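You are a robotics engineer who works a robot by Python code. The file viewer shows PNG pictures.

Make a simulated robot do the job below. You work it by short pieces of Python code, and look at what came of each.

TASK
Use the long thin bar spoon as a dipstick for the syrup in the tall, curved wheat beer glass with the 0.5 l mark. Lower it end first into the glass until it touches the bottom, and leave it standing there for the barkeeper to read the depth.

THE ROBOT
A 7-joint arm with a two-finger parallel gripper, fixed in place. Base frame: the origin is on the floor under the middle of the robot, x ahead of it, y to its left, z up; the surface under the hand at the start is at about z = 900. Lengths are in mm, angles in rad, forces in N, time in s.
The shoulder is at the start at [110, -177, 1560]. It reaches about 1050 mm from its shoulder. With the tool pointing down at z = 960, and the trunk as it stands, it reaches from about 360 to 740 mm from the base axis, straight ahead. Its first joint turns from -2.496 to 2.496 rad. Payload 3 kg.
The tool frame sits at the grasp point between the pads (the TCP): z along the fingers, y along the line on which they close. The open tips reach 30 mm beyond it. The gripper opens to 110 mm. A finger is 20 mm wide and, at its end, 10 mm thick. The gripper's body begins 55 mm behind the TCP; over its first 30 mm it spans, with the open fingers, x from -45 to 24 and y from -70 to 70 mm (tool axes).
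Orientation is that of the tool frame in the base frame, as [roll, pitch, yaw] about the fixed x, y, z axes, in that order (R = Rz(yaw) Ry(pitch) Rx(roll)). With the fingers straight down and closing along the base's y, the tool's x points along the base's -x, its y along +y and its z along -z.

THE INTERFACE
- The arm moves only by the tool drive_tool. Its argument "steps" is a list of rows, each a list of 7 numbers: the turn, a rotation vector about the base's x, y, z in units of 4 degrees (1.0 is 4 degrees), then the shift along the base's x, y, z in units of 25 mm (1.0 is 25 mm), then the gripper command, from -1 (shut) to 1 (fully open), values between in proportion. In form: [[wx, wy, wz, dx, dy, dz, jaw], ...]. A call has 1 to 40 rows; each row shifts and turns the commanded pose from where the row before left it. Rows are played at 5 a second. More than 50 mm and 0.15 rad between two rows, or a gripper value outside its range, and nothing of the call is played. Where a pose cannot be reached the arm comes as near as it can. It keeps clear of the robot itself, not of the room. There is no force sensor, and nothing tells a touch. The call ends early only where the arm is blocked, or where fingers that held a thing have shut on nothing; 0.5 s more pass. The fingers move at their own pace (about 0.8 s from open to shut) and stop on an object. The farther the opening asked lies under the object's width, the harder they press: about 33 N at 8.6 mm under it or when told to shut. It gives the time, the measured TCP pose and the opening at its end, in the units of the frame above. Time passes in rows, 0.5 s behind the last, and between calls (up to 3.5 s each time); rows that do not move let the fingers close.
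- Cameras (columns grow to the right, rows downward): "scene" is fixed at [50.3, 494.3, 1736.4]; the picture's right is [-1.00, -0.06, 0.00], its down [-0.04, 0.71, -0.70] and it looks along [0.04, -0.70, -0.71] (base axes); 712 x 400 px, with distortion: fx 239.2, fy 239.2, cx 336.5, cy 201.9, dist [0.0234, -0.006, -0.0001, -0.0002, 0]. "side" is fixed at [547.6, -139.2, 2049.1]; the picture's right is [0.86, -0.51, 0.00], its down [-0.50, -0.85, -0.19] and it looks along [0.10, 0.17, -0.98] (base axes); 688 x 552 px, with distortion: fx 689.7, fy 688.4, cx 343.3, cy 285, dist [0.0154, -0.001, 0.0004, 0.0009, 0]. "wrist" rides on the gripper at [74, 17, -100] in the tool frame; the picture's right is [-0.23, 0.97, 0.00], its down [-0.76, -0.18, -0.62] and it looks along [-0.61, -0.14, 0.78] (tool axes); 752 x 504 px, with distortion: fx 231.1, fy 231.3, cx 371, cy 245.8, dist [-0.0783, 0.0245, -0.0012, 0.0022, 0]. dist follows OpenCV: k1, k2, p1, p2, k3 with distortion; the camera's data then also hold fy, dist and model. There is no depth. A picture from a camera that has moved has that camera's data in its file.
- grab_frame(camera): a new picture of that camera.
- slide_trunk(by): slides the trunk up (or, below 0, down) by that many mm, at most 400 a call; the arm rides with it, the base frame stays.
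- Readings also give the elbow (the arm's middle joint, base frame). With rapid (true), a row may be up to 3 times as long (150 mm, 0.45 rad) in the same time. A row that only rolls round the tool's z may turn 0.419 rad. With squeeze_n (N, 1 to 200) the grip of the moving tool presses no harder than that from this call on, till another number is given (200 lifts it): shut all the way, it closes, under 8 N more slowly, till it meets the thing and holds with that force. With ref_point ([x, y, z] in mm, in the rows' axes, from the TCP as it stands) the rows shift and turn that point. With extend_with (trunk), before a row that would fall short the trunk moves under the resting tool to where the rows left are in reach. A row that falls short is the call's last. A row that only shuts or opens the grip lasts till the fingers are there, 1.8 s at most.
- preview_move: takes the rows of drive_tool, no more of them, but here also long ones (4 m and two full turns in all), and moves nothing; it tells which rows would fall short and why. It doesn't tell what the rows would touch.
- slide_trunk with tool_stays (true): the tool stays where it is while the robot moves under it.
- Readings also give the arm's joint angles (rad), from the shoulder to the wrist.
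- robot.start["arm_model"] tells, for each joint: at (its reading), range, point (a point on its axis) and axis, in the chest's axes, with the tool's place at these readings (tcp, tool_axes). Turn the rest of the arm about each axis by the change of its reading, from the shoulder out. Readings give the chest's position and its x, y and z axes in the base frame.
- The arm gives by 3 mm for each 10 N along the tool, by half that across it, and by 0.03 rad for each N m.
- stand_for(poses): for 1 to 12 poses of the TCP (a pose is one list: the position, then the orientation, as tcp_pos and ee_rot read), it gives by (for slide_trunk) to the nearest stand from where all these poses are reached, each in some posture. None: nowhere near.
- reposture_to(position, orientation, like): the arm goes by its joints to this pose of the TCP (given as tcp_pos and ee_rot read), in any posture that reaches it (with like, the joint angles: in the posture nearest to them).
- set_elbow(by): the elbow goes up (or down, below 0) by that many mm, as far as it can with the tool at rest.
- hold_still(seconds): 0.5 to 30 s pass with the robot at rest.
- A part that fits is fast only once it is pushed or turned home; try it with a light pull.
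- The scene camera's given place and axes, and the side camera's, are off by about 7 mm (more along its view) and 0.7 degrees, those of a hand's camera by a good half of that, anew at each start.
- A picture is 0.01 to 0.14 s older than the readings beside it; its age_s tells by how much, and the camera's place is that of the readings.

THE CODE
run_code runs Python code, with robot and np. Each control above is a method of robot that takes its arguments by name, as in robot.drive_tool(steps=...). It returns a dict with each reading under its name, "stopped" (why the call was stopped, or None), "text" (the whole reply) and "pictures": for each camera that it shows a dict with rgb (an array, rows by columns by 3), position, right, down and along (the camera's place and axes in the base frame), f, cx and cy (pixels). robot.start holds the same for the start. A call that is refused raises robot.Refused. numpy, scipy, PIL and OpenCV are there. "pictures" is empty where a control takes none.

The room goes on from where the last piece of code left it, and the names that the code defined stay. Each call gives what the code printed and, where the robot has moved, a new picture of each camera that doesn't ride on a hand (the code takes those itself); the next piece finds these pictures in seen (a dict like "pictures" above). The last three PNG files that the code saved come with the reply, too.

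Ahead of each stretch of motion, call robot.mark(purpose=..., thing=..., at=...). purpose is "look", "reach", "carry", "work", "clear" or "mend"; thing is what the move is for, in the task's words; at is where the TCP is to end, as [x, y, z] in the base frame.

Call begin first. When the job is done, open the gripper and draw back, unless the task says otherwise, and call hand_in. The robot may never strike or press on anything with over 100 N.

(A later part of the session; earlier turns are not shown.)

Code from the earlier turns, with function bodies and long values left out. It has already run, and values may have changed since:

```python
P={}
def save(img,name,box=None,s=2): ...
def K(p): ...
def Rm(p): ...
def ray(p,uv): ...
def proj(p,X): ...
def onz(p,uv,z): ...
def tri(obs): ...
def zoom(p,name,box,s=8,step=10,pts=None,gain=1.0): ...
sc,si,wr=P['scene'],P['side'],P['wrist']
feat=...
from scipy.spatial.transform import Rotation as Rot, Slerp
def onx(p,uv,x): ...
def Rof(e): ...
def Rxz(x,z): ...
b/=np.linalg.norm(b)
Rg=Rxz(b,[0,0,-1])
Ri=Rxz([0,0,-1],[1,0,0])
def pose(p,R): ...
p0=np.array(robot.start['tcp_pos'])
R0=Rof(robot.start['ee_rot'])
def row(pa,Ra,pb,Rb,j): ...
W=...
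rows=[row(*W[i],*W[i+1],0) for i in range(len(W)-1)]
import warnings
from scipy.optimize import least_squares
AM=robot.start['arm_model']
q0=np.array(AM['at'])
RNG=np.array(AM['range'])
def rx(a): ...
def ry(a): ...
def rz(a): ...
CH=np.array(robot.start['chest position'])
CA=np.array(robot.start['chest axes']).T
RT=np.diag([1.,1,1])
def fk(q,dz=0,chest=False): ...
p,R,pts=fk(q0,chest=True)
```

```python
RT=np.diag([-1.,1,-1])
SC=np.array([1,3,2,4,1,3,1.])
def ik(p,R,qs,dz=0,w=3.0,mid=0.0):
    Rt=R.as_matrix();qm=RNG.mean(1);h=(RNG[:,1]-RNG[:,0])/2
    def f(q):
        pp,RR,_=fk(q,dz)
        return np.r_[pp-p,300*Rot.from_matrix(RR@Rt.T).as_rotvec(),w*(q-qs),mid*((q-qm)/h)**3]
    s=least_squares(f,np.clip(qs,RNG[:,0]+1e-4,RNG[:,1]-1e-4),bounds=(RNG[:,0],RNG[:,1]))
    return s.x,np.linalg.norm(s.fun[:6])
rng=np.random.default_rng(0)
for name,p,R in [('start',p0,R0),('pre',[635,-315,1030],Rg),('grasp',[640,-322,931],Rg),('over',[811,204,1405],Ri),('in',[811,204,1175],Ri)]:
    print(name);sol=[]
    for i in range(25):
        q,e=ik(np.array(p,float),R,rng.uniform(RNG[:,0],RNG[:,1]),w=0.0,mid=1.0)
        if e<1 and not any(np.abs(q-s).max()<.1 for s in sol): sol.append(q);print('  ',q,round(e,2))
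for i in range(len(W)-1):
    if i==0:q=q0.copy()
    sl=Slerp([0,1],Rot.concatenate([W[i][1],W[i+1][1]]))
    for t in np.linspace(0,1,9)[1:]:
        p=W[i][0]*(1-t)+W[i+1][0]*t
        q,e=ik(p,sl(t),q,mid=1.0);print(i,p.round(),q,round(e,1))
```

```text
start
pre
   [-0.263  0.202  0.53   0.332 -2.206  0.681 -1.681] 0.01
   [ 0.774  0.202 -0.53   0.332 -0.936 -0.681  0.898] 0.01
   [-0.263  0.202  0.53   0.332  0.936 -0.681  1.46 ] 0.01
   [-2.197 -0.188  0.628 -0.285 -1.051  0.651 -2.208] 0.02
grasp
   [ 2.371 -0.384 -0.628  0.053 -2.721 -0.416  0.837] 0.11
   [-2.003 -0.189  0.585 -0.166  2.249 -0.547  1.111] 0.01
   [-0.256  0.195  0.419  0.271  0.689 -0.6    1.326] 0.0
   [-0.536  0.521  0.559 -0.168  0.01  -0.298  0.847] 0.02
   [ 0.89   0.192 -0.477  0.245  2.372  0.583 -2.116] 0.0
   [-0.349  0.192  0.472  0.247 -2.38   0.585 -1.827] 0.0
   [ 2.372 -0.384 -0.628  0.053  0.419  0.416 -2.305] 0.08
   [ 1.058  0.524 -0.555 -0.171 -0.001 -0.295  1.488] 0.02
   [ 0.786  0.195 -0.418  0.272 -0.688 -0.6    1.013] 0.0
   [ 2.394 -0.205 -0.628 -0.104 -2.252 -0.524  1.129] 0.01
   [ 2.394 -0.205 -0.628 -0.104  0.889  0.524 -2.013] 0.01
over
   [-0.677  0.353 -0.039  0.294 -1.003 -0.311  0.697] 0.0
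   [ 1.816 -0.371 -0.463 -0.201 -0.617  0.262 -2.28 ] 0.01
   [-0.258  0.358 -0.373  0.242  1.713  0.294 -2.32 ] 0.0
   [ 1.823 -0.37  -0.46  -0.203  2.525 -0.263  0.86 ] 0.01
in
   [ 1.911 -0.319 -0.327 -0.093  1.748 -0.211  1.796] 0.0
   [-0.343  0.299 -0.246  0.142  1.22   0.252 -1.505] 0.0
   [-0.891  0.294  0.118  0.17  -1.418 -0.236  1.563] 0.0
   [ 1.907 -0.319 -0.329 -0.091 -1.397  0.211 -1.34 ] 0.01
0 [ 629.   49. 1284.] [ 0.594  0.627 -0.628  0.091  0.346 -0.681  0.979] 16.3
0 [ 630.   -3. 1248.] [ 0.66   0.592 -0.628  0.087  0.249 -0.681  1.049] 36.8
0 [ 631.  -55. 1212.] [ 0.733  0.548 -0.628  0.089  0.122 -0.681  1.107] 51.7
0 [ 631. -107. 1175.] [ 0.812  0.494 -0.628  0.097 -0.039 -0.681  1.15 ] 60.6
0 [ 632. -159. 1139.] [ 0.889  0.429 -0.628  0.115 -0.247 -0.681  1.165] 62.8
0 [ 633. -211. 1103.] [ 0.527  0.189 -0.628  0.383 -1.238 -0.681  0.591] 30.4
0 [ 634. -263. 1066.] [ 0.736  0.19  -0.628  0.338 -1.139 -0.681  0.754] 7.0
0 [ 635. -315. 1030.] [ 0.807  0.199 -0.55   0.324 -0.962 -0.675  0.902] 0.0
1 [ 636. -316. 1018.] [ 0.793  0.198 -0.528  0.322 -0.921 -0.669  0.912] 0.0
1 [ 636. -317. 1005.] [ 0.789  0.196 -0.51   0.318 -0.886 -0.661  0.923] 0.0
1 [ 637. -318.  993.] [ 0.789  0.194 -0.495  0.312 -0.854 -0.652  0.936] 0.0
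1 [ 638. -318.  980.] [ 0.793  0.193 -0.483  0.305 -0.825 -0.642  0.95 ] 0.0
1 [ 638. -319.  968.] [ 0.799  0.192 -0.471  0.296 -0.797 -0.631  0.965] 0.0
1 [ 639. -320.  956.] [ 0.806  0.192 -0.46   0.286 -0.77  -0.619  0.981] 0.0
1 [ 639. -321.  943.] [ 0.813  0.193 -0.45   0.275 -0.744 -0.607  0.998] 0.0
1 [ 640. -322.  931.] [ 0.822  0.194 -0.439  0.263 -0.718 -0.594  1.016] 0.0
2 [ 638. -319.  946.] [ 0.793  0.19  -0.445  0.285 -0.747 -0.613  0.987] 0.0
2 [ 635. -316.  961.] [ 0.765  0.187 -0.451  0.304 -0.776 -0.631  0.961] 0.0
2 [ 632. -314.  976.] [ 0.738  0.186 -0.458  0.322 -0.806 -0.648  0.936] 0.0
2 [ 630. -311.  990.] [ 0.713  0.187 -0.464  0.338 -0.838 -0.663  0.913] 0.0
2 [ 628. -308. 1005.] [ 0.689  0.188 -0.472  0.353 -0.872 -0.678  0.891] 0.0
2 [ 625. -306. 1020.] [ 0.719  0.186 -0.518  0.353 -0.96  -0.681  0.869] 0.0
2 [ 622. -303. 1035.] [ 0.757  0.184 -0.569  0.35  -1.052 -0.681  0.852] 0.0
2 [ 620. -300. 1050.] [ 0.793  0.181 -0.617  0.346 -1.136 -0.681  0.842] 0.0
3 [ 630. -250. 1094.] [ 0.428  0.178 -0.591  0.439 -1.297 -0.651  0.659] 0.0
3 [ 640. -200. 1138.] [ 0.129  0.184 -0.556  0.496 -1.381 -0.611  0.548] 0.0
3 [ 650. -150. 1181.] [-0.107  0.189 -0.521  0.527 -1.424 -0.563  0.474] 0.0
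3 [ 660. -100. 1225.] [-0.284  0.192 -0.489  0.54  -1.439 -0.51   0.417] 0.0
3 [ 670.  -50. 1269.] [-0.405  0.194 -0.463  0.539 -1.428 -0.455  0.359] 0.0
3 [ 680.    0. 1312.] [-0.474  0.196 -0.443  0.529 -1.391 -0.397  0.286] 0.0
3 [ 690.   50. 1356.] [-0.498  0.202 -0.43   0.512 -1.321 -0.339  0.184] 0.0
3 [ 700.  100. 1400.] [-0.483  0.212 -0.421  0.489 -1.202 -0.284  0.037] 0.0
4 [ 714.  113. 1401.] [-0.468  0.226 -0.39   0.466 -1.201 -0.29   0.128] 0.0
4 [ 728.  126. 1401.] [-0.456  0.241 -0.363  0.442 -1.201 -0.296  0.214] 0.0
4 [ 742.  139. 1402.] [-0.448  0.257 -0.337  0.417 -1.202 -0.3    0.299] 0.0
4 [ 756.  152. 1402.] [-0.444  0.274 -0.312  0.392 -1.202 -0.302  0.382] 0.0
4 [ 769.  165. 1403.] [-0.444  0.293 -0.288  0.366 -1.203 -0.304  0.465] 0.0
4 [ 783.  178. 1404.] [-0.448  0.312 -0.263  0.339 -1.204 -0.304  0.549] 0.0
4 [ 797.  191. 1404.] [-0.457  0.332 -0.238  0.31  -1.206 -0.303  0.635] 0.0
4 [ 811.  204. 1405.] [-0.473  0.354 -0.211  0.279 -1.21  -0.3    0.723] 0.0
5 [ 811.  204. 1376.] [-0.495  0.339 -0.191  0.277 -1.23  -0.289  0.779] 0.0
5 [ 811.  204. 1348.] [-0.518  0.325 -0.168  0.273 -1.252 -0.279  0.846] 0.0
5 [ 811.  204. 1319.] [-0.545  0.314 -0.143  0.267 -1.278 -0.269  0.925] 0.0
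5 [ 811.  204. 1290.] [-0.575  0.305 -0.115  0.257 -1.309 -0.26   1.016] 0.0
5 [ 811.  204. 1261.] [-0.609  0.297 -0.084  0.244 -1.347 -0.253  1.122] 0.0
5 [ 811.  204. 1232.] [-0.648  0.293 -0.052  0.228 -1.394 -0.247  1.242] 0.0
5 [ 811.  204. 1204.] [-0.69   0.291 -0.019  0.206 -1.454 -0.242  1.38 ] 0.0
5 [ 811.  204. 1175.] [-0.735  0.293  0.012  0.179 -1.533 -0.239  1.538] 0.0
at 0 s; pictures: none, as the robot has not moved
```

```python
def boxd(p,lo,hi): return np.linalg.norm(np.maximum(0,np.maximum(np.array(lo)-p,p-np.array(hi))),axis=-1)
OBS={'shelf':([742,-380,1488],[1100,900,1900]),'panel':([742,-380,900],[1100,-355,2000]),'counter':([543,-375,0],[1100,1200,900]),'glass':([797,164,900],[877,244,1140])}
def handpts():
    L=[]
    for x in(-45,24):
        for y in np.linspace(-80,80,5):
            for z in(-55,-85,-120):L.append([x,y,z])
    for x in(60,100):
        for y in(-5,40):
            for z in(-85,-125):L.append([x,y,z])
    for x in(-10,10):
        for y in(-35,35):L.append([x,y,30])
    return np.array(L,float)
HP=handpts()
def clear(q,dz=0):
    p,R,pts=fk(q,dz);h=HP@R.T+p
    return {k:(int(boxd(pts[1:-1],*v).min()-60),int(boxd(h,*v).min())) for k,v in OBS.items()}
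def rows_of(poses,jaws):
    return [row(*poses[i],*poses[i+1],jaws[i] if np.ndim(jaws) else jaws) for i in range(len(poses)-1)]
def lim(rows):
    r=np.array(rows);return np.linalg.norm(r[:,3:6],axis=1).max()*25,np.radians(np.linalg.norm(r[:,:3],axis=1).max()*4)
def ease(n,a=0.25):
    t=(np.arange(n)+.5)/n;v=np.minimum(1,np.minimum(t,1-t)/a);return np.r_[0,np.cumsum(v)/v.sum()]
ppre=np.array([638,-320,1000.])
qpre,e=ik(ppre,Rg,np.array([0.8,0.196,-0.5,0.31,-0.87,-0.65,0.93]),mid=1);print(qpre,e)
for t in np.linspace(0,1,9):
    q=q0*(1-t)+qpre*t;p,R,_=fk(q);print(p.round(),R[:,2],clear(q))
sl=Slerp([0,1],Rot.concatenate([R0,Rg]))
for al in (0,10,15,20,25,30):
  for bx in (0,30,60):
    poses=[]
    for t in ease(20):
        p=p0*(1-t)+ppre*t+[bx*np.sin(np.pi*t),0,0]
        poses.append((p,Rot.from_rotvec([0,-np.radians(al)*np.sin(np.pi*t),0])*sl(t)))
    rows=rows_of(poses,0)
    print(al,bx,np.round(lim(rows),2),robot.preview_move(steps=rows)['text'][:170])
```

```text
[ 0.789  0.198 -0.496  0.314 -0.854 -0.658  0.932] 0.005589430059018583
[ 623.  102. 1322.] [-0.001  0.001 -1.   ] {'shelf': (58, 87), 'panel': (321, 384), 'counter': (497, 392), 'glass': (306, 225)}
[ 665.   73. 1309.] [ 0.049  0.069 -0.996] {'shelf': (26, 59), 'panel': (295, 338), 'counter': (483, 375), 'glass': (288, 191)}
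[ 703.   33. 1289.] [ 0.098  0.119 -0.988] {'shelf': (-1, 66), 'panel': (265, 286), 'counter': (462, 353), 'glass': (276, 173)}
[ 734.  -18. 1261.] [ 0.143  0.145 -0.979] {'shelf': (-9, 90), 'panel': (227, 229), 'counter': (429, 324), 'glass': (274, 180)}
[ 753.  -77. 1224.] [ 0.173  0.145 -0.974] {'shelf': (17, 127), 'panel': (181, 170), 'counter': (395, 286), 'glass': (285, 214)}
[ 755. -142. 1177.] [ 0.182  0.123 -0.976] {'shelf': (45, 175), 'panel': (130, 116), 'counter': (348, 239), 'glass': (310, 264)}
[ 738. -208. 1122.] [ 0.159  0.084 -0.984] {'shelf': (93, 233), 'panel': (75, 84), 'counter': (294, 185), 'glass': (347, 296)}
[ 699. -269. 1061.] [ 0.099  0.04  -0.994] {'shelf': (152, 298), 'panel': (38, 51), 'counter': (235, 127), 'glass': (395, 344)}
[ 638. -320. 1000.] [ 0. -0. -1.] {'shelf': (218, 368), 'panel': (49, 18), 'counter': (174, 69), 'glass': (449, 402)}
0 0 [35.3  0.1] would fall short: row 3, 4, 5, 6, 7, 8, 9, 10, 11, 12, 13, 14, 15, 16, 17, 18, 19 (row 3: joint 2, 3, 6 at its end (1 is at the shoulder); short by 10.0 mm and 0.017 rad;
0 30 [35.76  0.1 ] would fall short: row 4, 5, 6, 7, 8, 9, 10, 11, 12, 13, 14, 15, 16, 17, 18, 19 (row 4: joint 2, 3, 6 at its end (1 is at the shoulder); short by 24.0 mm and 0.052 rad; an
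0 60 [36.91  0.1 ] would fall short: row 5, 6, 7, 8, 9, 10, 11, 12, 13, 14, 15, 16, 17, 18, 19 (row 5: joint 3, 6 at its end (1 is at the shoulder); short by 33.0 mm and 0.087 rad; another 
10 0 [35.3  0.1] would fall short: row 3, 4, 5, 6, 7, 8, 9, 10, 11, 12, 13, 14, 15, 16, 17, 18, 19 (row 3: joint 2, 3, 6 at its end (1 is at the shoulder); short by 17.0 mm and 0.052 rad;
10 30 [35.76  0.1 ] would fall short: row 3, 4, 5, 6, 7, 8, 9, 10, 11, 12, 13, 14, 15, 16, 17, 18, 19 (row 3: joint 2, 3, 6 at its end (1 is at the shoulder); short by 14.0 mm and 0.035 rad;
10 60 [36.91  0.1 ] would fall short: row 3, 4, 5, 6, 7, 8, 9, 10, 11, 12, 13, 14, 15, 16, 17, 18, 19, 20 (row 3: joint 2, 3, 6 at its end (1 is at the shoulder); short by 7.0 mm and 0.017 r
15 0 [35.3   0.11] would fall short: row 3, 4, 5, 6, 7, 8, 9, 10, 11, 12, 13, 14, 15, 16, 17, 18 (row 3: joint 2, 3, 6 at its end (1 is at the shoulder); short by 17.0 mm and 0.052 rad; ano
15 30 [35.76  0.11] would fall short: row 3, 4, 5, 6, 7, 8, 9, 10, 11, 12, 13, 14, 15, 16, 17, 18, 19 (row 3: joint 2, 3, 6 at its end (1 is at the shoulder); short by 17.0 mm and 0.052 rad;
15 60 [36.91  0.11] would fall short: row 3, 4, 5, 6, 7, 8, 9, 10, 11, 12, 13, 14, 15, 16, 17, 18, 19 (row 3: joint 2, 3, 6 at its end (1 is at the shoulder); short by 13.0 mm and 0.035 rad;
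20 0 [35.3   0.11] would fall short: row 3, 4, 5, 6, 7, 8, 9, 10, 11, 12, 13, 14, 15, 17 (row 3: joint 2, 3, 6 at its end (1 is at the shoulder); short by 17.0 mm and 0.052 rad; another pos
20 30 [35.76  0.11] would fall short: row 3, 4, 5, 6, 7, 8, 9, 10, 11, 12, 13, 14, 15, 16, 17, 18, 20 (row 3: joint 2, 3, 6 at its end (1 is at the shoulder); short by 18.0 mm and 0.052 rad;
20 60 [36.91  0.11] would fall short: row 3, 4, 5, 6, 7, 8, 9, 10, 11, 12, 13, 14, 15, 16, 17, 18, 19 (row 3: joint 2, 3, 6 at its end (1 is at the shoulder); short by 17.0 mm and 0.052 rad;
25 0 [35.3   0.12] would fall short: row 2, 3, 4, 5, 6, 7, 8, 9, 10, 11, 12, 13, 14, 15 (row 2: joint 2, 3, 6 at its end (1 is at the shoulder); short by 4.0 mm and 0.017 rad; another postu
25 30 [35.76  0.12] would fall short: row 3, 4, 5, 6, 7, 8, 9, 10, 11, 12, 13, 14, 15, 16, 17, 20 (row 3: joint 2, 3, 6 at its end (1 is at the shoulder); short by 17.0 mm and 0.07 rad; anot
25 60 [36.91  0.12] would fall short: row 3, 4, 5, 6, 7, 8, 9, 10, 11, 12, 13, 14, 15, 16, 17, 18, 19 (row 3: joint 2, 3, 6 at its end (1 is at the shoulder); short by 19.0 mm and 0.07 rad; 
30 0 [35.3   0.13] would fall short: row 2, 3, 4, 5, 6, 7, 8, 9, 10, 11, 12, 13, 14 (row 2: joint 2, 3, 6 at its end (1 is at the shoulder); short by 5.0 mm and 0.017 rad; another posture o
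30 30 [35.76  0.13] would fall short: row 2, 3, 4, 5, 6, 7, 8, 9, 10, 11, 12, 13, 14, 15 (row 2: joint 2, 3, 6 at its end (1 is at the shoulder); short by 4.0 mm and 0.017 rad; another postu
30 60 [36.91  0.13] would fall short: row 3, 4, 5, 6, 7, 8, 9, 10, 11, 12, 13, 14, 15, 16, 17, 18, 20 (row 3: joint 2, 3, 6 at its end (1 is at the shoulder); short by 18.0 mm and 0.07 rad;
at 0 s; pictures: scene, side
```

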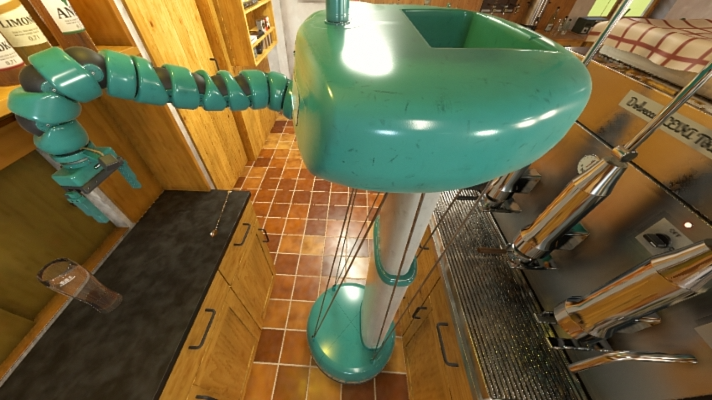

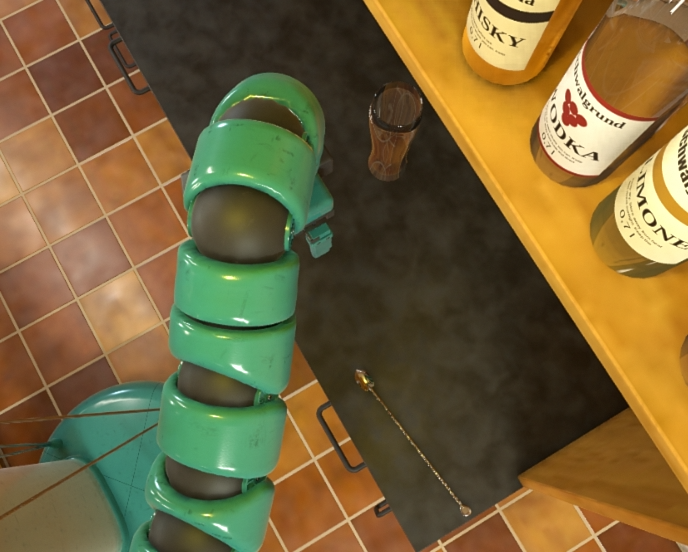

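```python
import time
def fkf(q,dz=0): return fk(q,dz)
def opt_path(qa,qb,pb,Rb,N=8,wq=60,margin=0.02,dz=0):
    Rt=Rb.as_matrix()
    lo=RNG[:,0]+margin;hi=RNG[:,1]-margin
    X0=np.clip(np.linspace(qa,qb,N+1)[1:],lo+1e-4,hi-1e-4)
    cache={}
    def F(q):
        k=q.tobytes()
        if k not in cache:
            p,R,pts=fk(q,dz);h=HP@R.T+p
            c=[max(0,45-(boxd(pts[8:-1],*OBS['shelf']).min()-60)),max(0,40-(boxd(pts[8:-1],*OBS['panel']).min()-60)),max(0,60-boxd(h,*OBS['glass']).min())]
            cache[k]=(p,R,np.array(c))
        return cache[k]
    def f(x):
        Q=np.vstack([qa,x.reshape(N,7)]);S=[F(q) for q in Q];r=[]
        for i in range(N):
            r+=[S[i+1][0]-S[i][0],150*(S[i+1][1]-S[i][1]).ravel(),wq*(Q[i+1]-Q[i]),2*S[i+1][2]]
        r+=[30*(S[-1][0]-pb),6000*(S[-1][1]-Rt).ravel()]
        return np.concatenate(r)
    s=least_squares(f,X0.ravel(),bounds=(np.tile(lo,N),np.tile(hi,N)),max_nfev=60)
    return np.vstack([qa,s.x.reshape(N,7)])
cands={}
for nm,qs in [('A',[1.058,0.55,-0.58,-0.15,0,-0.35,1.488]),('B',qpre)]:
  qb,e=ik(ppre,Rg,np.array(qs),mid=1)
  for wq in (60,400):
    t0=time.time();Q=opt_path(q0,qb,ppre,Rg,wq=wq);cands[nm,wq]=Q
    print(nm,wq,round(time.time()-t0,1))
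    poses=[(p0,R0)]
    for q in Q[1:]:
        p,R,_=fk(q);poses.append((p,Rot.from_matrix(R)));print('  ',q.round(2),p.round(),R[:,2].round(2),clear(q)['shelf'],clear(q)['panel'])
    print(robot.preview_move(steps=rows_of(poses,0))['text'])
```

```text
A 60 1.0
   [ 0.55  0.63 -0.61  0.06  0.42 -0.64  0.95] [ 640.   76. 1259.] [-0.09  0.06 -0.99] (31, 114) (293, 342)
   [ 0.61  0.62 -0.61  0.01  0.42 -0.59  1.  ] [ 661.   37. 1215.] [-0.11  0.09 -0.99] (27, 156) (265, 296)
   [ 0.68  0.62 -0.61 -0.03  0.43 -0.54  1.06] [ 677.  -11. 1171.] [-0.11  0.11 -0.99] (34, 193) (228, 245)
   [ 0.75  0.63 -0.61 -0.07  0.44 -0.49  1.11] [ 689.  -66. 1133.] [-0.09  0.12 -0.99] (59, 229) (184, 195)
   [ 0.82  0.63 -0.61 -0.11  0.45 -0.44  1.16] [ 690. -124. 1092.] [-0.07  0.13 -0.99] (85, 266) (141, 154)
   [ 0.89  0.63 -0.61 -0.15  0.46 -0.38  1.21] [ 681. -185. 1053.] [-0.06  0.12 -0.99] (114, 304) (94, 120)
   [ 0.96  0.63 -0.61 -0.19  0.46 -0.33  1.27] [ 663. -249. 1017.] [-0.03  0.09 -1.  ] (148, 342) (53, 67)
   [ 1.01  0.63 -0.6  -0.21  0.38 -0.3   1.35] [ 644. -322.  996.] [-0.02  0.01 -1.  ] (172, 373) (39, 10)
every row is in reach
A 400 0.4
   [ 0.54  0.63 -0.61  0.06  0.38 -0.66  0.96] [ 630.   68. 1257.] [-0.11 -0.   -0.99] (36, 125) (299, 343)
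   [ 0.59  0.62 -0.61  0.01  0.38 -0.62  1.02] [ 641.   22. 1205.] [-0.18 -0.02 -0.98] (32, 176) (275, 296)
   [ 0.66  0.62 -0.61 -0.03  0.38 -0.58  1.07] [ 651.  -33. 1161.] [-0.21 -0.01 -0.98] (42, 217) (236, 241)
   [ 0.74  0.63 -0.61 -0.07  0.38 -0.53  1.13] [ 658.  -89. 1124.] [-0.21  0.   -0.98] (66, 249) (191, 191)
   [ 0.81  0.63 -0.61 -0.11  0.38 -0.48  1.18] [ 661. -147. 1088.] [-0.19  0.02 -0.98] (85, 281) (144, 152)
   [ 0.88  0.63 -0.61 -0.14  0.38 -0.42  1.24] [ 659. -205. 1055.] [-0.15  0.03 -0.99] (111, 314) (94, 115)
   [ 0.96  0.63 -0.61 -0.18  0.38 -0.36  1.3 ] [ 653. -263. 1024.] [-0.09  0.03 -1.  ] (140, 344) (52, 63)
   [ 1.03  0.63 -0.61 -0.21  0.38 -0.3   1.36] [ 644. -321.  996.] [-0.02  0.01 -1.  ] (173, 372) (40, 10)
every row is in reach
B 60 1.1
   [ 0.49  0.63 -0.6   0.07  0.29 -0.66  0.98] [ 644.   81. 1270.] [-0.02 -0.04 -1.  ] (37, 109) (315, 357)
   [ 0.52  0.55 -0.6   0.08  0.08 -0.66  1.05] [ 666.   43. 1218.] [-0.03 -0.04 -1.  ] (40, 153) (294, 315)
   [ 0.6   0.48 -0.6   0.1  -0.12 -0.66  1.07] [ 688.  -12. 1173.] [-0.04 -0.01 -1.  ] (42, 197) (258, 257)
   [ 0.69  0.44 -0.59  0.12 -0.23 -0.66  1.09] [ 702.  -72. 1141.] [-0.05  0.01 -1.  ] (58, 226) (209, 197)
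   [ 0.78  0.36 -0.6   0.15 -0.45 -0.65  1.08] [ 708. -131. 1103.] [-0.01  0.02 -1.  ] (94, 261) (161, 150)
   [ 0.84  0.29 -0.6   0.19 -0.69 -0.66  1.03] [ 691. -196. 1065.] [-0.03  0.02 -1.  ] (135, 299) (102, 115)
   [ 0.8   0.24 -0.55  0.26 -0.81 -0.66  0.96] [ 670. -259. 1028.] [-0.01  0.01 -1.  ] (178, 338) (55, 66)
   [ 0.78  0.2  -0.49  0.32 -0.85 -0.66  0.93] [ 638. -320. 1000.] [ 0. -0. -1.] (218, 368) (49, 18)
would fall short: row 8 (row 8: joint 2, 3 at its end (1 is at the shoulder); short by 36.0 mm and 0.087 rad; another posture of the arm reaches the last pose; with extend_with the robot looks for a place from which the rows are in reach)
B 400 0.2
   [ 0.52  0.6  -0.61  0.08  0.25 -0.66  0.91] [ 648.   71. 1256.] [-0.03 -0.02 -1.  ] (34, 119) (305, 346)
   [ 0.57  0.54 -0.61  0.08  0.08 -0.66  0.93] [ 665.   26. 1207.] [-0.07 -0.02 -1.  ] (37, 165) (281, 297)
   [ 0.62  0.48 -0.59  0.1  -0.08 -0.66  0.94] [ 685.  -27. 1162.] [-0.09 -0.   -1.  ] (44, 209) (243, 239)
   [ 0.67  0.42 -0.56  0.12 -0.24 -0.66  0.95] [ 699.  -83. 1119.] [-0.09  0.02 -1.  ] (73, 247) (198, 182)
   [ 0.71  0.36 -0.53  0.16 -0.4  -0.66  0.95] [ 704. -141. 1079.] [-0.08  0.04 -1.  ] (110, 283) (147, 132)
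   [ 0.74  0.3  -0.51  0.2  -0.55 -0.66  0.95] [ 697. -200. 1045.] [-0.05  0.04 -1.  ] (148, 317) (90, 101)
   [ 0.76  0.25 -0.5   0.26 -0.7  -0.66  0.94] [ 676. -261. 1018.] [-0.02  0.03 -1.  ] (184, 346) (48, 63)
   [ 0.77  0.2  -0.48  0.32 -0.84 -0.66  0.93] [ 638. -320. 1000.] [ 0.  0. -1.] (218, 368) (49, 18)
would fall short: row 8 (row 8: joint 2, 3 at its end (1 is at the shoulder); short by 12.0 mm and 0.035 rad; another posture of the arm reaches the last pose; with extend_with the robot looks for a place from which the rows are in reach)
at 0 s; pictures: scene, side
```

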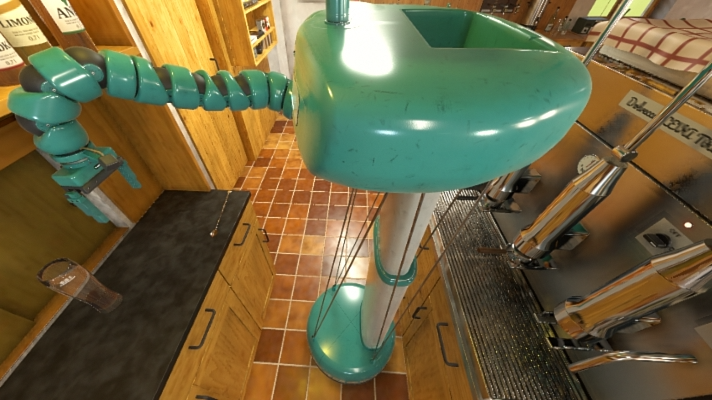

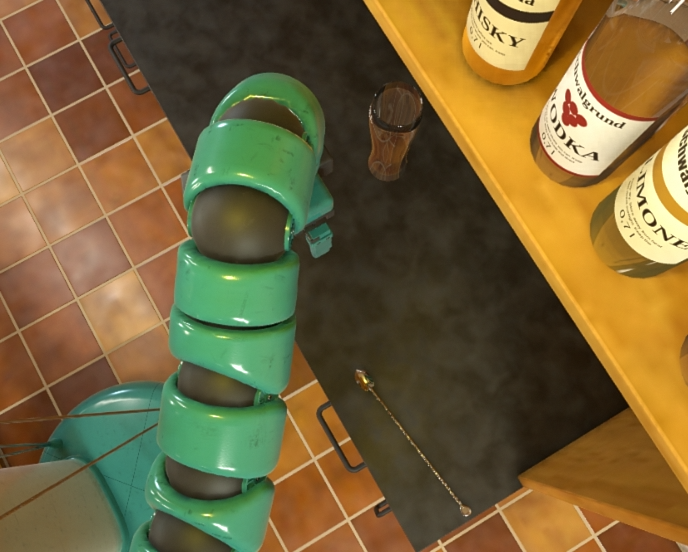

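```python
SP=np.array([[x,0,26.] for x in np.linspace(-48,248,9)])
def opt_carry(qa,qb,pb,Rb,N=10,wq=100,margin=0.03,dz=0):
    Rt=Rb.as_matrix();lo=RNG[:,0]+margin;hi=RNG[:,1]-margin
    X0=np.clip(np.linspace(qa,qb,N+1)[1:],lo+1e-4,hi-1e-4);cache={}
    def F(q):
        k=q.tobytes()
        if k not in cache:
            p,R,pts=fk(q,dz);h=HP@R.T+p;s=SP@R.T+p;hs=np.vstack([h,s])
            c=[max(0,45-(boxd(pts[8:-1],*OBS['shelf']).min()-60)),max(0,40-(boxd(pts[8:-1],*OBS['panel']).min()-60)),max(0,50-boxd(hs,*OBS['glass']).min()),
               max(0,25-boxd(hs,*OBS['panel']).min()),max(0,35-boxd(hs,*OBS['shelf']).min()),max(0,945-hs[:,2].min()),max(0,hs[:,0].max()-930)]
            cache[k]=(p,R,np.array(c))
        return cache[k]
    def f(x):
        Q=np.vstack([qa,x.reshape(N,7)]);S=[F(q) for q in Q];r=[]
        for i in range(N):
            r+=[S[i+1][0]-S[i][0],150*(S[i+1][1]-S[i][1]).ravel(),wq*(Q[i+1]-Q[i]),3*S[i+1][2]]
        r+=[30*(S[-1][0]-pb),6000*(S[-1][1]-Rt).ravel()]
        return np.concatenate(r)
    s=least_squares(f,X0.ravel(),bounds=(np.tile(lo,N),np.tile(hi,N)),max_nfev=80)
    return np.vstack([qa,s.x.reshape(N,7)])
QA=cands['A',400]
app=[(p0,R0)]+[(fk(q)[0],Rot.from_matrix(fk(q)[1])) for q in QA[1:-1]]+[(np.array([640,-322,975.]),Rg),(np.array([640,-322,931.]),Rg),(np.array([640,-318,970.]),Rg)]
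print(robot.preview_move(steps=rows_of(app,0))['text'])
ql,e=ik(app[-1][0],Rg,QA[-1],mid=1);print(ql,e)
pov=np.array([720,170,1400.])
for qs in ([-0.258,0.358,-0.373,0.242,-1.4,-0.294,0.8],[0,0.5,-0.6,0.1,-1,-0.3,1.0]):
  for yaw in (0,15):
    Rb=Rot.from_euler('z',yaw,degrees=True)*Ri
    qb,e=ik(pov,Rb,np.array(qs),mid=1)
    Q=opt_carry(ql,qb,pov,Rb);poses=list(app)
    print('yaw',yaw)
    for q in Q[1:]:
        p,R,_=fk(q);poses.append((p,Rot.from_matrix(R)));print('  ',q.round(2),p.round(),R[:,2].round(2),(R@SP[-1]+p).round(),clear(q)['shelf'],clear(q)['panel'])
    poses+=[(np.array([811,204,1405.]),Rb),(np.array([811,204,1290.]),Rb),(np.array([811,204,1165.]),Rb),(np.array([730,204,1165.]),Rb)]
    print(len(poses)-1,robot.preview_move(steps=rows_of(poses,0))['text'])
pts=np.array([[x,y,z] for x in(-45,24) for y in(-70,70) for z in(-55,-85,-115)]+[[x,y,30] for x in(-10,10) for y in(-65,-55,55,65)],float)
Wp=R0.apply(pts)+p0
zoom(sc,'a.png',(30,120,160,240),8,pts=proj(sc,Wp))
zoom(si,'b.png',(260,130,360,280),8,pts=proj(si,Wp))
zoom(wr,'c.png',(60,150,700,504),2,step=50,pts=proj(wr,Wp))
```

```text
every row is in reach
[ 0.996  0.606 -0.586 -0.222  0.316 -0.268  1.378] 0.020070062239976656
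yaw 0
   [ 0.97  0.56 -0.6  -0.13  0.05 -0.38  1.48] [ 679. -268. 1008.] [-0.02 -0.07 -1.  ] [609. -32. 968.] (155, 359) (53, 59)
   [ 0.91  0.48 -0.6  -0.01 -0.26 -0.5   1.47] [ 712. -216. 1048.] [ 0.   -0.14 -0.99] [614.   6. 990.] (129, 315) (101, 102)
   [ 0.76  0.41 -0.6   0.09 -0.58 -0.59  1.35] [ 735. -164. 1091.] [ 0.08 -0.22 -0.97] [ 618.   41. 1008.] (107, 269) (161, 139)
   [ 0.57  0.36 -0.6   0.17 -0.87 -0.62  1.19] [ 749. -112. 1135.] [ 0.22 -0.28 -0.94] [ 622.   71. 1023.] (91, 223) (221, 183)
   [ 0.37  0.33 -0.6   0.22 -1.12 -0.61  1.04] [ 755.  -62. 1179.] [ 0.38 -0.32 -0.87] [ 626.   95. 1034.] (93, 176) (278, 230)
   [ 0.19  0.3  -0.6   0.27 -1.33 -0.56  0.9 ] [ 755.  -14. 1223.] [ 0.56 -0.33 -0.76] [ 635.  113. 1044.] (92, 135) (330, 276)
   [ 0.03  0.28 -0.6   0.31 -1.5  -0.5   0.78] [ 751.   33. 1267.] [ 0.74 -0.3  -0.61] [ 651.  126. 1058.] (105, 102) (378, 321)
   [-0.1   0.26 -0.6   0.33 -1.61 -0.42  0.68] [ 743.   79. 1311.] [ 0.88 -0.23 -0.42] [ 676.  138. 1079.] (107, 94) (419, 364)
   [-0.19  0.25 -0.6   0.35 -1.68 -0.34  0.59] [ 733.  125. 1356.] [ 0.97 -0.13 -0.21] [ 709.  151. 1109.] (113, 80) (456, 407)
   [-0.23  0.24 -0.6   0.35 -1.72 -0.25  0.51] [ 720.  170. 1400.] [ 1. -0. -0.] [ 746.  170. 1152.] (119, 78) (487, 451)
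24 would fall short: row 15, 16, 17, 18, 19, 20, 21, 22, 23, 24 (row 15: joint 2, 3 at its end (1 is at the shoulder); short by 66.0 mm and 0.209 rad; another posture of the arm reaches the last pose; with extend_with the robot looks for a place from which the rows are in reach)
yaw 15
   [ 1.02  0.54 -0.6  -0.11  0.05 -0.39  1.4 ] [ 684. -270. 1007.] [-0.   -0.01 -1.  ] [604. -35. 980.] (159, 358) (43, 55)
   [ 0.98  0.44 -0.6   0.03 -0.27 -0.51  1.29] [ 719. -221. 1048.] [ 0.04 -0.02 -1.  ] [ 605.   -2. 1013.] (137, 316) (79, 86)
   [ 0.81  0.35 -0.6   0.15 -0.58 -0.59  1.08] [ 743. -170. 1091.] [ 0.14 -0.04 -0.99] [ 604.   29. 1037.] (110, 266) (130, 112)
   [ 0.59  0.3  -0.6   0.25 -0.82 -0.61  0.84] [ 756. -121. 1134.] [ 0.29 -0.05 -0.95] [ 602.   57. 1051.] (98, 213) (181, 151)
   [ 0.36  0.27 -0.59  0.32 -0.99 -0.58  0.62] [ 761.  -72. 1178.] [ 0.47 -0.04 -0.88] [ 603.   79. 1057.] (97, 165) (231, 195)
   [ 0.16  0.25 -0.59  0.38 -1.09 -0.53  0.43] [ 759.  -24. 1222.] [ 0.65 -0.02 -0.76] [ 614.   97. 1059.] (101, 124) (280, 240)
   [-0.01  0.23 -0.59  0.42 -1.14 -0.46  0.26] [ 754.   24. 1266.] [ 0.8   0.03 -0.6 ] [ 635.  113. 1066.] (111, 102) (326, 287)
   [-0.13  0.22 -0.59  0.44 -1.13 -0.38  0.1 ] [ 745.   72. 1310.] [ 0.91  0.1  -0.4 ] [ 666.  130. 1081.] (111, 100) (370, 335)
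   [-0.21  0.21 -0.6   0.44 -1.09 -0.3  -0.05] [ 734.  121. 1355.] [ 0.96  0.17 -0.2 ] [ 704.  151. 1109.] (114, 92) (412, 383)
   [-0.24  0.21 -0.6   0.42 -1.01 -0.23 -0.21] [ 720.  170. 1400.] [ 0.97  0.26 -0.  ] [ 745.  177. 1152.] (115, 69) (453, 432)
24 would fall short: row 14, 15, 16, 17, 18, 19, 20, 21, 22, 23, 24 (row 14: joint 2, 3 at its end (1 is at the shoulder); short by 55.0 mm and 0.175 rad; another posture of the arm reaches the last pose; with extend_with the robot looks for a place from which the rows are in reach)
yaw 0
   [ 0.97  0.56 -0.6  -0.13  0.05 -0.38  1.48] [ 679. -268. 1008.] [-0.02 -0.07 -1.  ] [609. -32. 968.] (155, 359) (53, 59)
   [ 0.91  0.48 -0.6  -0.01 -0.26 -0.5   1.47] [ 712. -216. 1048.] [ 0.   -0.14 -0.99] [614.   6. 990.] (129, 315) (101, 102)
   [ 0.76  0.41 -0.6   0.09 -0.58 -0.59  1.35] [ 735. -164. 1091.] [ 0.08 -0.22 -0.97] [ 618.   41. 1008.] (107, 269) (161, 139)
   [ 0.57  0.36 -0.6   0.17 -0.87 -0.62  1.19] [ 749. -112. 1135.] [ 0.22 -0.28 -0.94] [ 622.   71. 1023.] (91, 223) (221, 183)
   [ 0.37  0.33 -0.6   0.22 -1.12 -0.61  1.04] [ 755.  -62. 1179.] [ 0.38 -0.32 -0.87] [ 626.   95. 1034.] (93, 176) (278, 230)
   [ 0.19  0.3  -0.6   0.27 -1.33 -0.56  0.9 ] [ 755.  -14. 1223.] [ 0.56 -0.33 -0.76] [ 635.  113. 1044.] (92, 135) (330, 276)
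   [ 0.03  0.28 -0.6   0.31 -1.5  -0.5   0.78] [ 751.   33. 1267.] [ 0.74 -0.3  -0.61] [ 651.  126. 1058.] (105, 102) (378, 321)
   [-0.1   0.26 -0.6   0.33 -1.61 -0.42  0.68] [ 743.   79. 1311.] [ 0.88 -0.23 -0.42] [ 676.  138. 1079.] (107, 94) (419, 364)
   [-0.19  0.25 -0.6   0.35 -1.68 -0.34  0.59] [ 733.  125. 1356.] [ 0.97 -0.13 -0.21] [ 709.  151. 1109.] (113, 80) (456, 407)
   [-0.23  0.24 -0.6   0.35 -1.72 -0.25  0.51] [ 720.  170. 1400.] [ 1. -0. -0.] [ 746.  170. 1152.] (119, 78) (487, 451)
24 would fall short: row 15, 16, 17, 18, 19, 20, 21, 22, 23, 24 (row 15: joint 2, 3 at its end (1 is at the shoulder); short by 66.0 mm and 0.209 rad; another posture of the arm reaches the last pose; with extend_with the robot looks for a place from which the rows are in reach)
yaw 15
   [ 1.02  0.54 -0.6  -0.11  0.05 -0.39  1.4 ] [ 684. -270. 1007.] [-0.   -0.01 -1.  ] [604. -35. 980.] (159, 358) (43, 55)
   [ 0.98  0.44 -0.6   0.03 -0.27 -0.51  1.29] [ 719. -221. 1048.] [ 0.04 -0.02 -1.  ] [ 605.   -2. 1013.] (137, 316) (79, 86)
   [ 0.81  0.35 -0.6   0.15 -0.58 -0.59  1.08] [ 743. -170. 1091.] [ 0.14 -0.04 -0.99] [ 604.   29. 1037.] (110, 266) (130, 112)
   [ 0.59  0.3  -0.6   0.25 -0.82 -0.61  0.84] [ 756. -121. 1134.] [ 0.29 -0.05 -0.95] [ 602.   57. 1051.] (98, 213) (181, 151)
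   [ 0.36  0.27 -0.59  0.32 -0.99 -0.58  0.62] [ 761.  -72. 1178.] [ 0.47 -0.04 -0.88] [ 603.   79. 1057.] (97, 165) (231, 195)
   [ 0.16  0.25 -0.59  0.38 -1.09 -0.53  0.43] [ 759.  -24. 1222.] [ 0.65 -0.02 -0.76] [ 614.   97. 1059.] (101, 124) (280, 240)
   [-0.01  0.23 -0.59  0.42 -1.14 -0.46  0.26] [ 754.   24. 1266.] [ 0.8   0.03 -0.6 ] [ 635.  113. 1066.] (111, 102) (326, 287)
   [-0.13  0.22 -0.59  0.44 -1.13 -0.38  0.1 ] [ 745.   72. 1310.] [ 0.91  0.1  -0.4 ] [ 666.  130. 1081.] (111, 100) (370, 335)
   [-0.21  0.21 -0.6   0.44 -1.09 -0.3  -0.05] [ 734.  121. 1355.] [ 0.96  0.17 -0.2 ] [ 704.  151. 1109.] (114, 92) (412, 383)
   [-0.24  0.21 -0.6   0.42 -1.01 -0.23 -0.21] [ 720.  170. 1400.] [ 0.97  0.26 -0.  ] [ 745.  177. 1152.] (115, 69) (453, 432)
24 would fall short: row 14, 15, 16, 17, 18, 19, 20, 21, 22, 23, 24 (row 14: joint 2, 3 at its end (1 is at the shoulder); short by 55.0 mm and 0.175 rad; another posture of the arm reaches the last pose; with extend_with the robot looks for a place from which the rows are in reach)
at 0 s; pictures: scene, side, a.png, b.png, c.png
```

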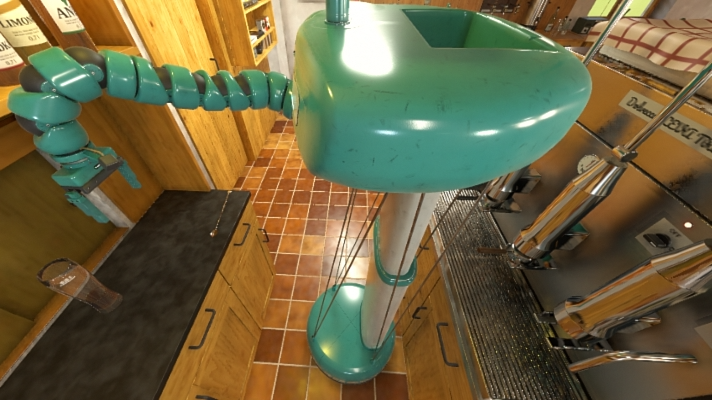

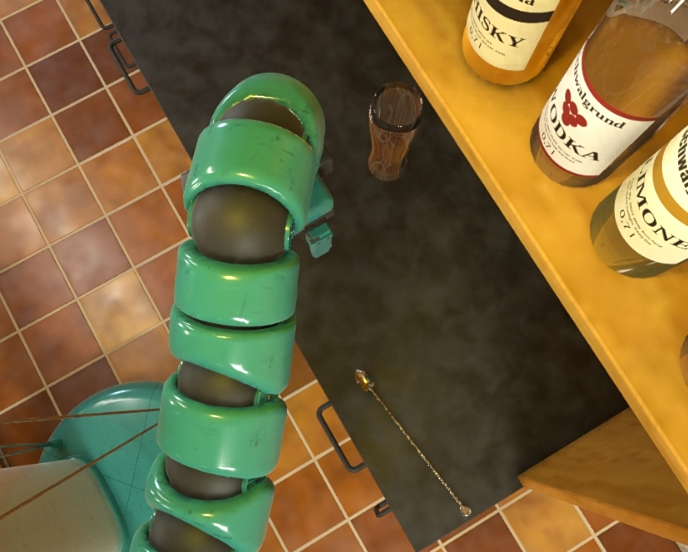

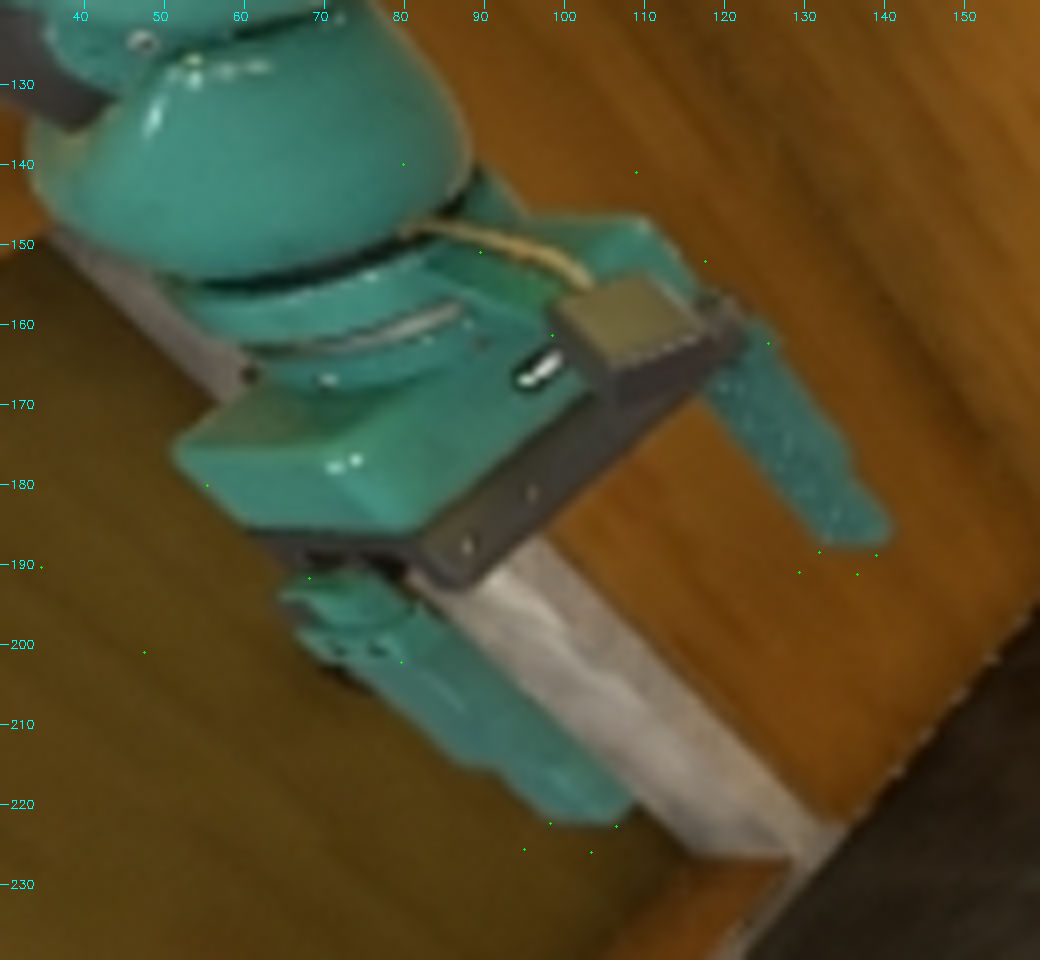

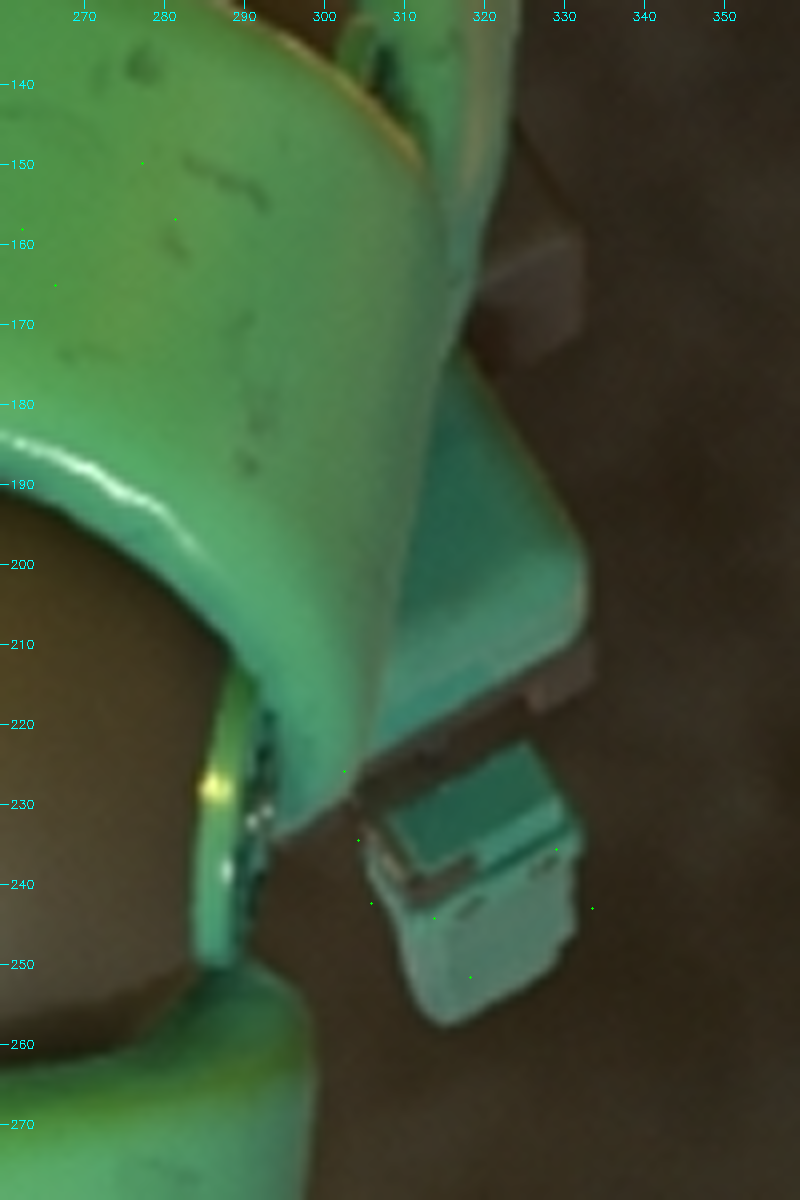

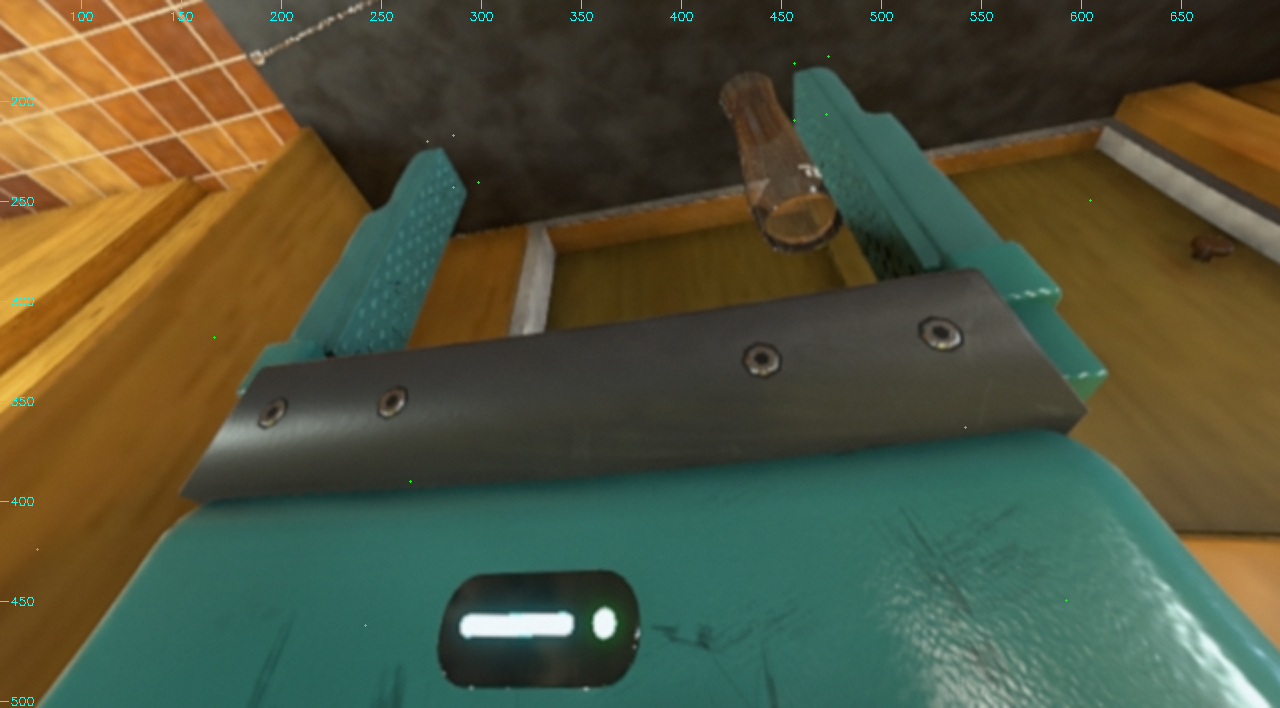

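```python
RNG0=RNG.copy()
for q2min in (0.45,0.55):
 for pov in (np.array([770,204,1400.]),):
  for yaw in (0,15):
    RNG[1,0]=q2min-0.03
    Rb=Rot.from_euler('z',yaw,degrees=True)*Ri
    qb,e=ik(pov,Rb,np.array([0.3,0.55,-0.55,0.05,-1.5,-0.3,1.0]),mid=0)
    Q=opt_carry(ql,qb,pov,Rb);poses=list(app)
    RNG[:]=RNG0
    print('q2min',q2min,'yaw',yaw,e)
    for q in Q[1:]:
        p,R,_=fk(q);poses.append((p,Rot.from_matrix(R)));print('  ',q.round(2),p.round(),R[:,2].round(2),(R@SP[-1]+p).round(),clear(q)['shelf'],clear(q)['panel'])
    poses+=[(np.array([811,204,1405.]),Rb),(np.array([811,204,1290.]),Rb),(np.array([811,204,1165.]),Rb),(np.array([730,204,1165.]),Rb)]
    print(len(poses)-1,robot.preview_move(steps=rows_of(poses,0))['text'])
```

```text
q2min 0.45 yaw 0 25.6470296169258
   [ 0.91  0.59 -0.59 -0.18  0.12 -0.28  1.37] [ 703. -260.  995.] [ 0.12 -0.05 -0.99] [613. -33. 945.] (168, 362) (56, 62)
   [ 0.83  0.57 -0.59 -0.13 -0.07 -0.29  1.36] [ 758. -199. 1026.] [ 0.27 -0.09 -0.96] [628.  -3. 944.] (148, 322) (109, 86)
   [ 0.74  0.55 -0.6  -0.1  -0.28 -0.3   1.35] [ 800. -138. 1062.] [ 0.41 -0.12 -0.9 ] [649.  21. 944.] (136, 284) (172, 133)
   [ 0.65  0.53 -0.6  -0.07 -0.49 -0.31  1.34] [ 829.  -81. 1097.] [ 0.55 -0.13 -0.83] [674.  39. 944.] (132, 252) (231, 190)
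   [ 0.56  0.52 -0.6  -0.04 -0.7  -0.32  1.33] [ 845.  -27. 1129.] [ 0.66 -0.15 -0.73] [698.  54. 945.] (132, 230) (279, 245)
   [ 0.48  0.5  -0.6  -0.02 -0.91 -0.33  1.31] [ 855.   23. 1166.] [ 0.77 -0.14 -0.63] [728.  71. 957.] (130, 205) (313, 299)
   [ 0.4   0.48 -0.59  0.01 -1.11 -0.34  1.29] [ 861.   67. 1215.] [ 0.86 -0.14 -0.49] [765.  91. 986.] (124, 173) (342, 346)
   [ 0.31  0.46 -0.59  0.04 -1.32 -0.35  1.27] [ 861.  105. 1274.] [ 0.93 -0.13 -0.33] [ 804.  109. 1031.] (102, 130) (368, 386)
   [ 0.22  0.45 -0.58  0.06 -1.52 -0.36  1.23] [ 851.  139. 1338.] [ 0.98 -0.14 -0.15] [ 836.  120. 1089.] (71, 81) (389, 420)
   [ 0.09  0.45 -0.6   0.08 -1.66 -0.38  1.31] [ 793.  224. 1404.] [ 1.   -0.06 -0.01] [ 816.  223. 1156.] (57, 38) (417, 503)
24 every row is in reach
q2min 0.45 yaw 15 55.40489856760073
   [ 0.92  0.59 -0.59 -0.18  0.14 -0.27  1.35] [ 704. -261.  993.] [ 0.14 -0.04 -0.99] [615. -33. 944.] (171, 363) (54, 61)
   [ 0.84  0.57 -0.59 -0.14 -0.04 -0.27  1.33] [ 759. -200. 1022.] [ 0.29 -0.06 -0.96] [630.  -2. 944.] (154, 325) (104, 83)
   [ 0.77  0.55 -0.6  -0.11 -0.22 -0.27  1.3 ] [ 802. -139. 1056.] [ 0.43 -0.06 -0.9 ] [650.  24. 944.] (142, 288) (163, 129)
   [ 0.69  0.53 -0.6  -0.08 -0.41 -0.27  1.28] [ 833.  -80. 1090.] [ 0.56 -0.04 -0.83] [674.  45. 944.] (137, 255) (220, 185)
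   [ 0.61  0.51 -0.6  -0.05 -0.6  -0.27  1.24] [ 854.  -25. 1125.] [ 0.68 -0.02 -0.74] [702.  64. 948.] (133, 227) (257, 240)
   [ 0.54  0.5  -0.6  -0.02 -0.78 -0.27  1.21] [ 868.   31. 1169.] [ 0.78  0.01 -0.63] [736.  88. 965.] (123, 194) (291, 296)
   [ 0.47  0.48 -0.59  0.01 -0.96 -0.27  1.17] [ 878.   75. 1221.] [ 0.87  0.04 -0.49] [778. 107. 995.] (113, 158) (317, 339)
   [ 0.39  0.46 -0.58  0.04 -1.15 -0.27  1.11] [ 881.  112. 1279.] [ 0.94  0.06 -0.34] [ 820.  118. 1037.] (89, 122) (343, 378)
   [ 0.3   0.45 -0.6   0.07 -1.32 -0.26  1.11] [ 857.  179. 1349.] [ 0.97  0.14 -0.18] [ 839.  180. 1100.] (56, 73) (376, 437)
   [ 0.18  0.45 -0.6   0.09 -1.47 -0.27  1.16] [ 819.  241. 1409.] [ 0.98  0.19 -0.03] [ 838.  244. 1160.] (33, 31) (402, 495)
24 every row is in reach
q2min 0.55 yaw 0 38.41329318731752
   [ 0.9   0.6  -0.6  -0.19  0.14 -0.3   1.47] [ 686. -269.  999.] [ 0.06 -0.1  -0.99] [613. -37. 945.] (163, 362) (58, 61)
   [ 0.79  0.6  -0.6  -0.15 -0.04 -0.33  1.53] [ 728. -223. 1032.] [ 0.15 -0.2  -0.97] [627. -11. 946.] (137, 325) (102, 94)
   [ 0.69  0.59 -0.6  -0.12 -0.23 -0.36  1.57] [ 763. -170. 1066.] [ 0.26 -0.29 -0.92] [641.  11. 945.] (123, 290) (164, 125)
   [ 0.58  0.58 -0.6  -0.1  -0.43 -0.39  1.6 ] [ 789. -115. 1102.] [ 0.39 -0.36 -0.84] [658.  30. 948.] (119, 257) (229, 176)
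   [ 0.48  0.57 -0.6  -0.07 -0.63 -0.41  1.59] [ 808.  -62. 1142.] [ 0.53 -0.41 -0.75] [679.  46. 958.] (117, 224) (288, 231)
   [ 0.39  0.56 -0.6  -0.05 -0.82 -0.43  1.57] [ 822.   -9. 1186.] [ 0.66 -0.42 -0.62] [707.  61. 976.] (115, 191) (335, 286)
   [ 0.31  0.55 -0.6  -0.04 -1.01 -0.44  1.54] [ 831.   43. 1238.] [ 0.79 -0.4  -0.48] [ 742.   77. 1007.] (109, 152) (360, 339)
   [ 0.24  0.55 -0.6  -0.03 -1.2  -0.43  1.51] [ 835.   94. 1295.] [ 0.89 -0.34 -0.31] [ 781.   97. 1051.] (94, 111) (377, 390)
   [ 0.18  0.55 -0.6  -0.02 -1.38 -0.42  1.47] [ 832.  143. 1352.] [ 0.96 -0.26 -0.13] [ 818.  117. 1105.] (64, 71) (388, 433)
   [ 0.09  0.55 -0.6  -0.01 -1.5  -0.4   1.58] [ 800.  231. 1401.] [ 1.   -0.08 -0.  ] [ 825.  229. 1153.] (55, 42) (402, 510)
24 every row is in reach
q2min 0.55 yaw 15 68.57633164765018
   [ 0.92  0.6  -0.59 -0.19  0.14 -0.27  1.4 ] [ 699. -276.  996.] [ 0.12 -0.07 -0.99] [620. -45. 943.] (168, 361) (46, 53)
   [ 0.84  0.59 -0.59 -0.15 -0.04 -0.27  1.41] [ 752. -230. 1026.] [ 0.26 -0.12 -0.96] [639. -24. 942.] (148, 323) (83, 71)
   [ 0.77  0.58 -0.6  -0.13 -0.22 -0.27  1.42] [ 795. -181. 1060.] [ 0.4  -0.15 -0.9 ] [662.  -6. 942.] (134, 286) (135, 96)
   [ 0.69  0.57 -0.6  -0.11 -0.41 -0.28  1.43] [ 829. -130. 1094.] [ 0.53 -0.17 -0.83] [687.   9. 943.] (127, 255) (188, 144)
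   [ 0.61  0.56 -0.6  -0.09 -0.6  -0.28  1.44] [ 852.  -77. 1127.] [ 0.65 -0.17 -0.74] [714.  24. 946.] (127, 229) (241, 197)
   [ 0.54  0.56 -0.6  -0.07 -0.78 -0.28  1.44] [ 871.  -20. 1170.] [ 0.77 -0.14 -0.63] [748.  47. 964.] (117, 196) (284, 253)
   [ 0.47  0.55 -0.6  -0.05 -0.96 -0.28  1.44] [ 884.   36. 1228.] [ 0.87 -0.09 -0.48] [791.  73. 999.] (103, 155) (311, 310)
   [ 0.4   0.55 -0.6  -0.03 -1.14 -0.28  1.44] [ 889.   89. 1294.] [ 0.95 -0.03 -0.32] [ 835.  101. 1051.] (77, 109) (333, 363)
   [ 0.33  0.55 -0.59 -0.01 -1.33 -0.28  1.42] [ 884.  136. 1359.] [ 0.99  0.02 -0.14] [ 874.  122. 1110.] (49, 62) (352, 407)
   [ 0.19  0.55 -0.6  -0.01 -1.47 -0.28  1.55] [ 828.  248. 1403.] [ 0.99  0.17 -0.01] [ 851.  252. 1155.] (35, 38) (386, 504)
24 every row is in reach
at 0 s; pictures: scene, side
```

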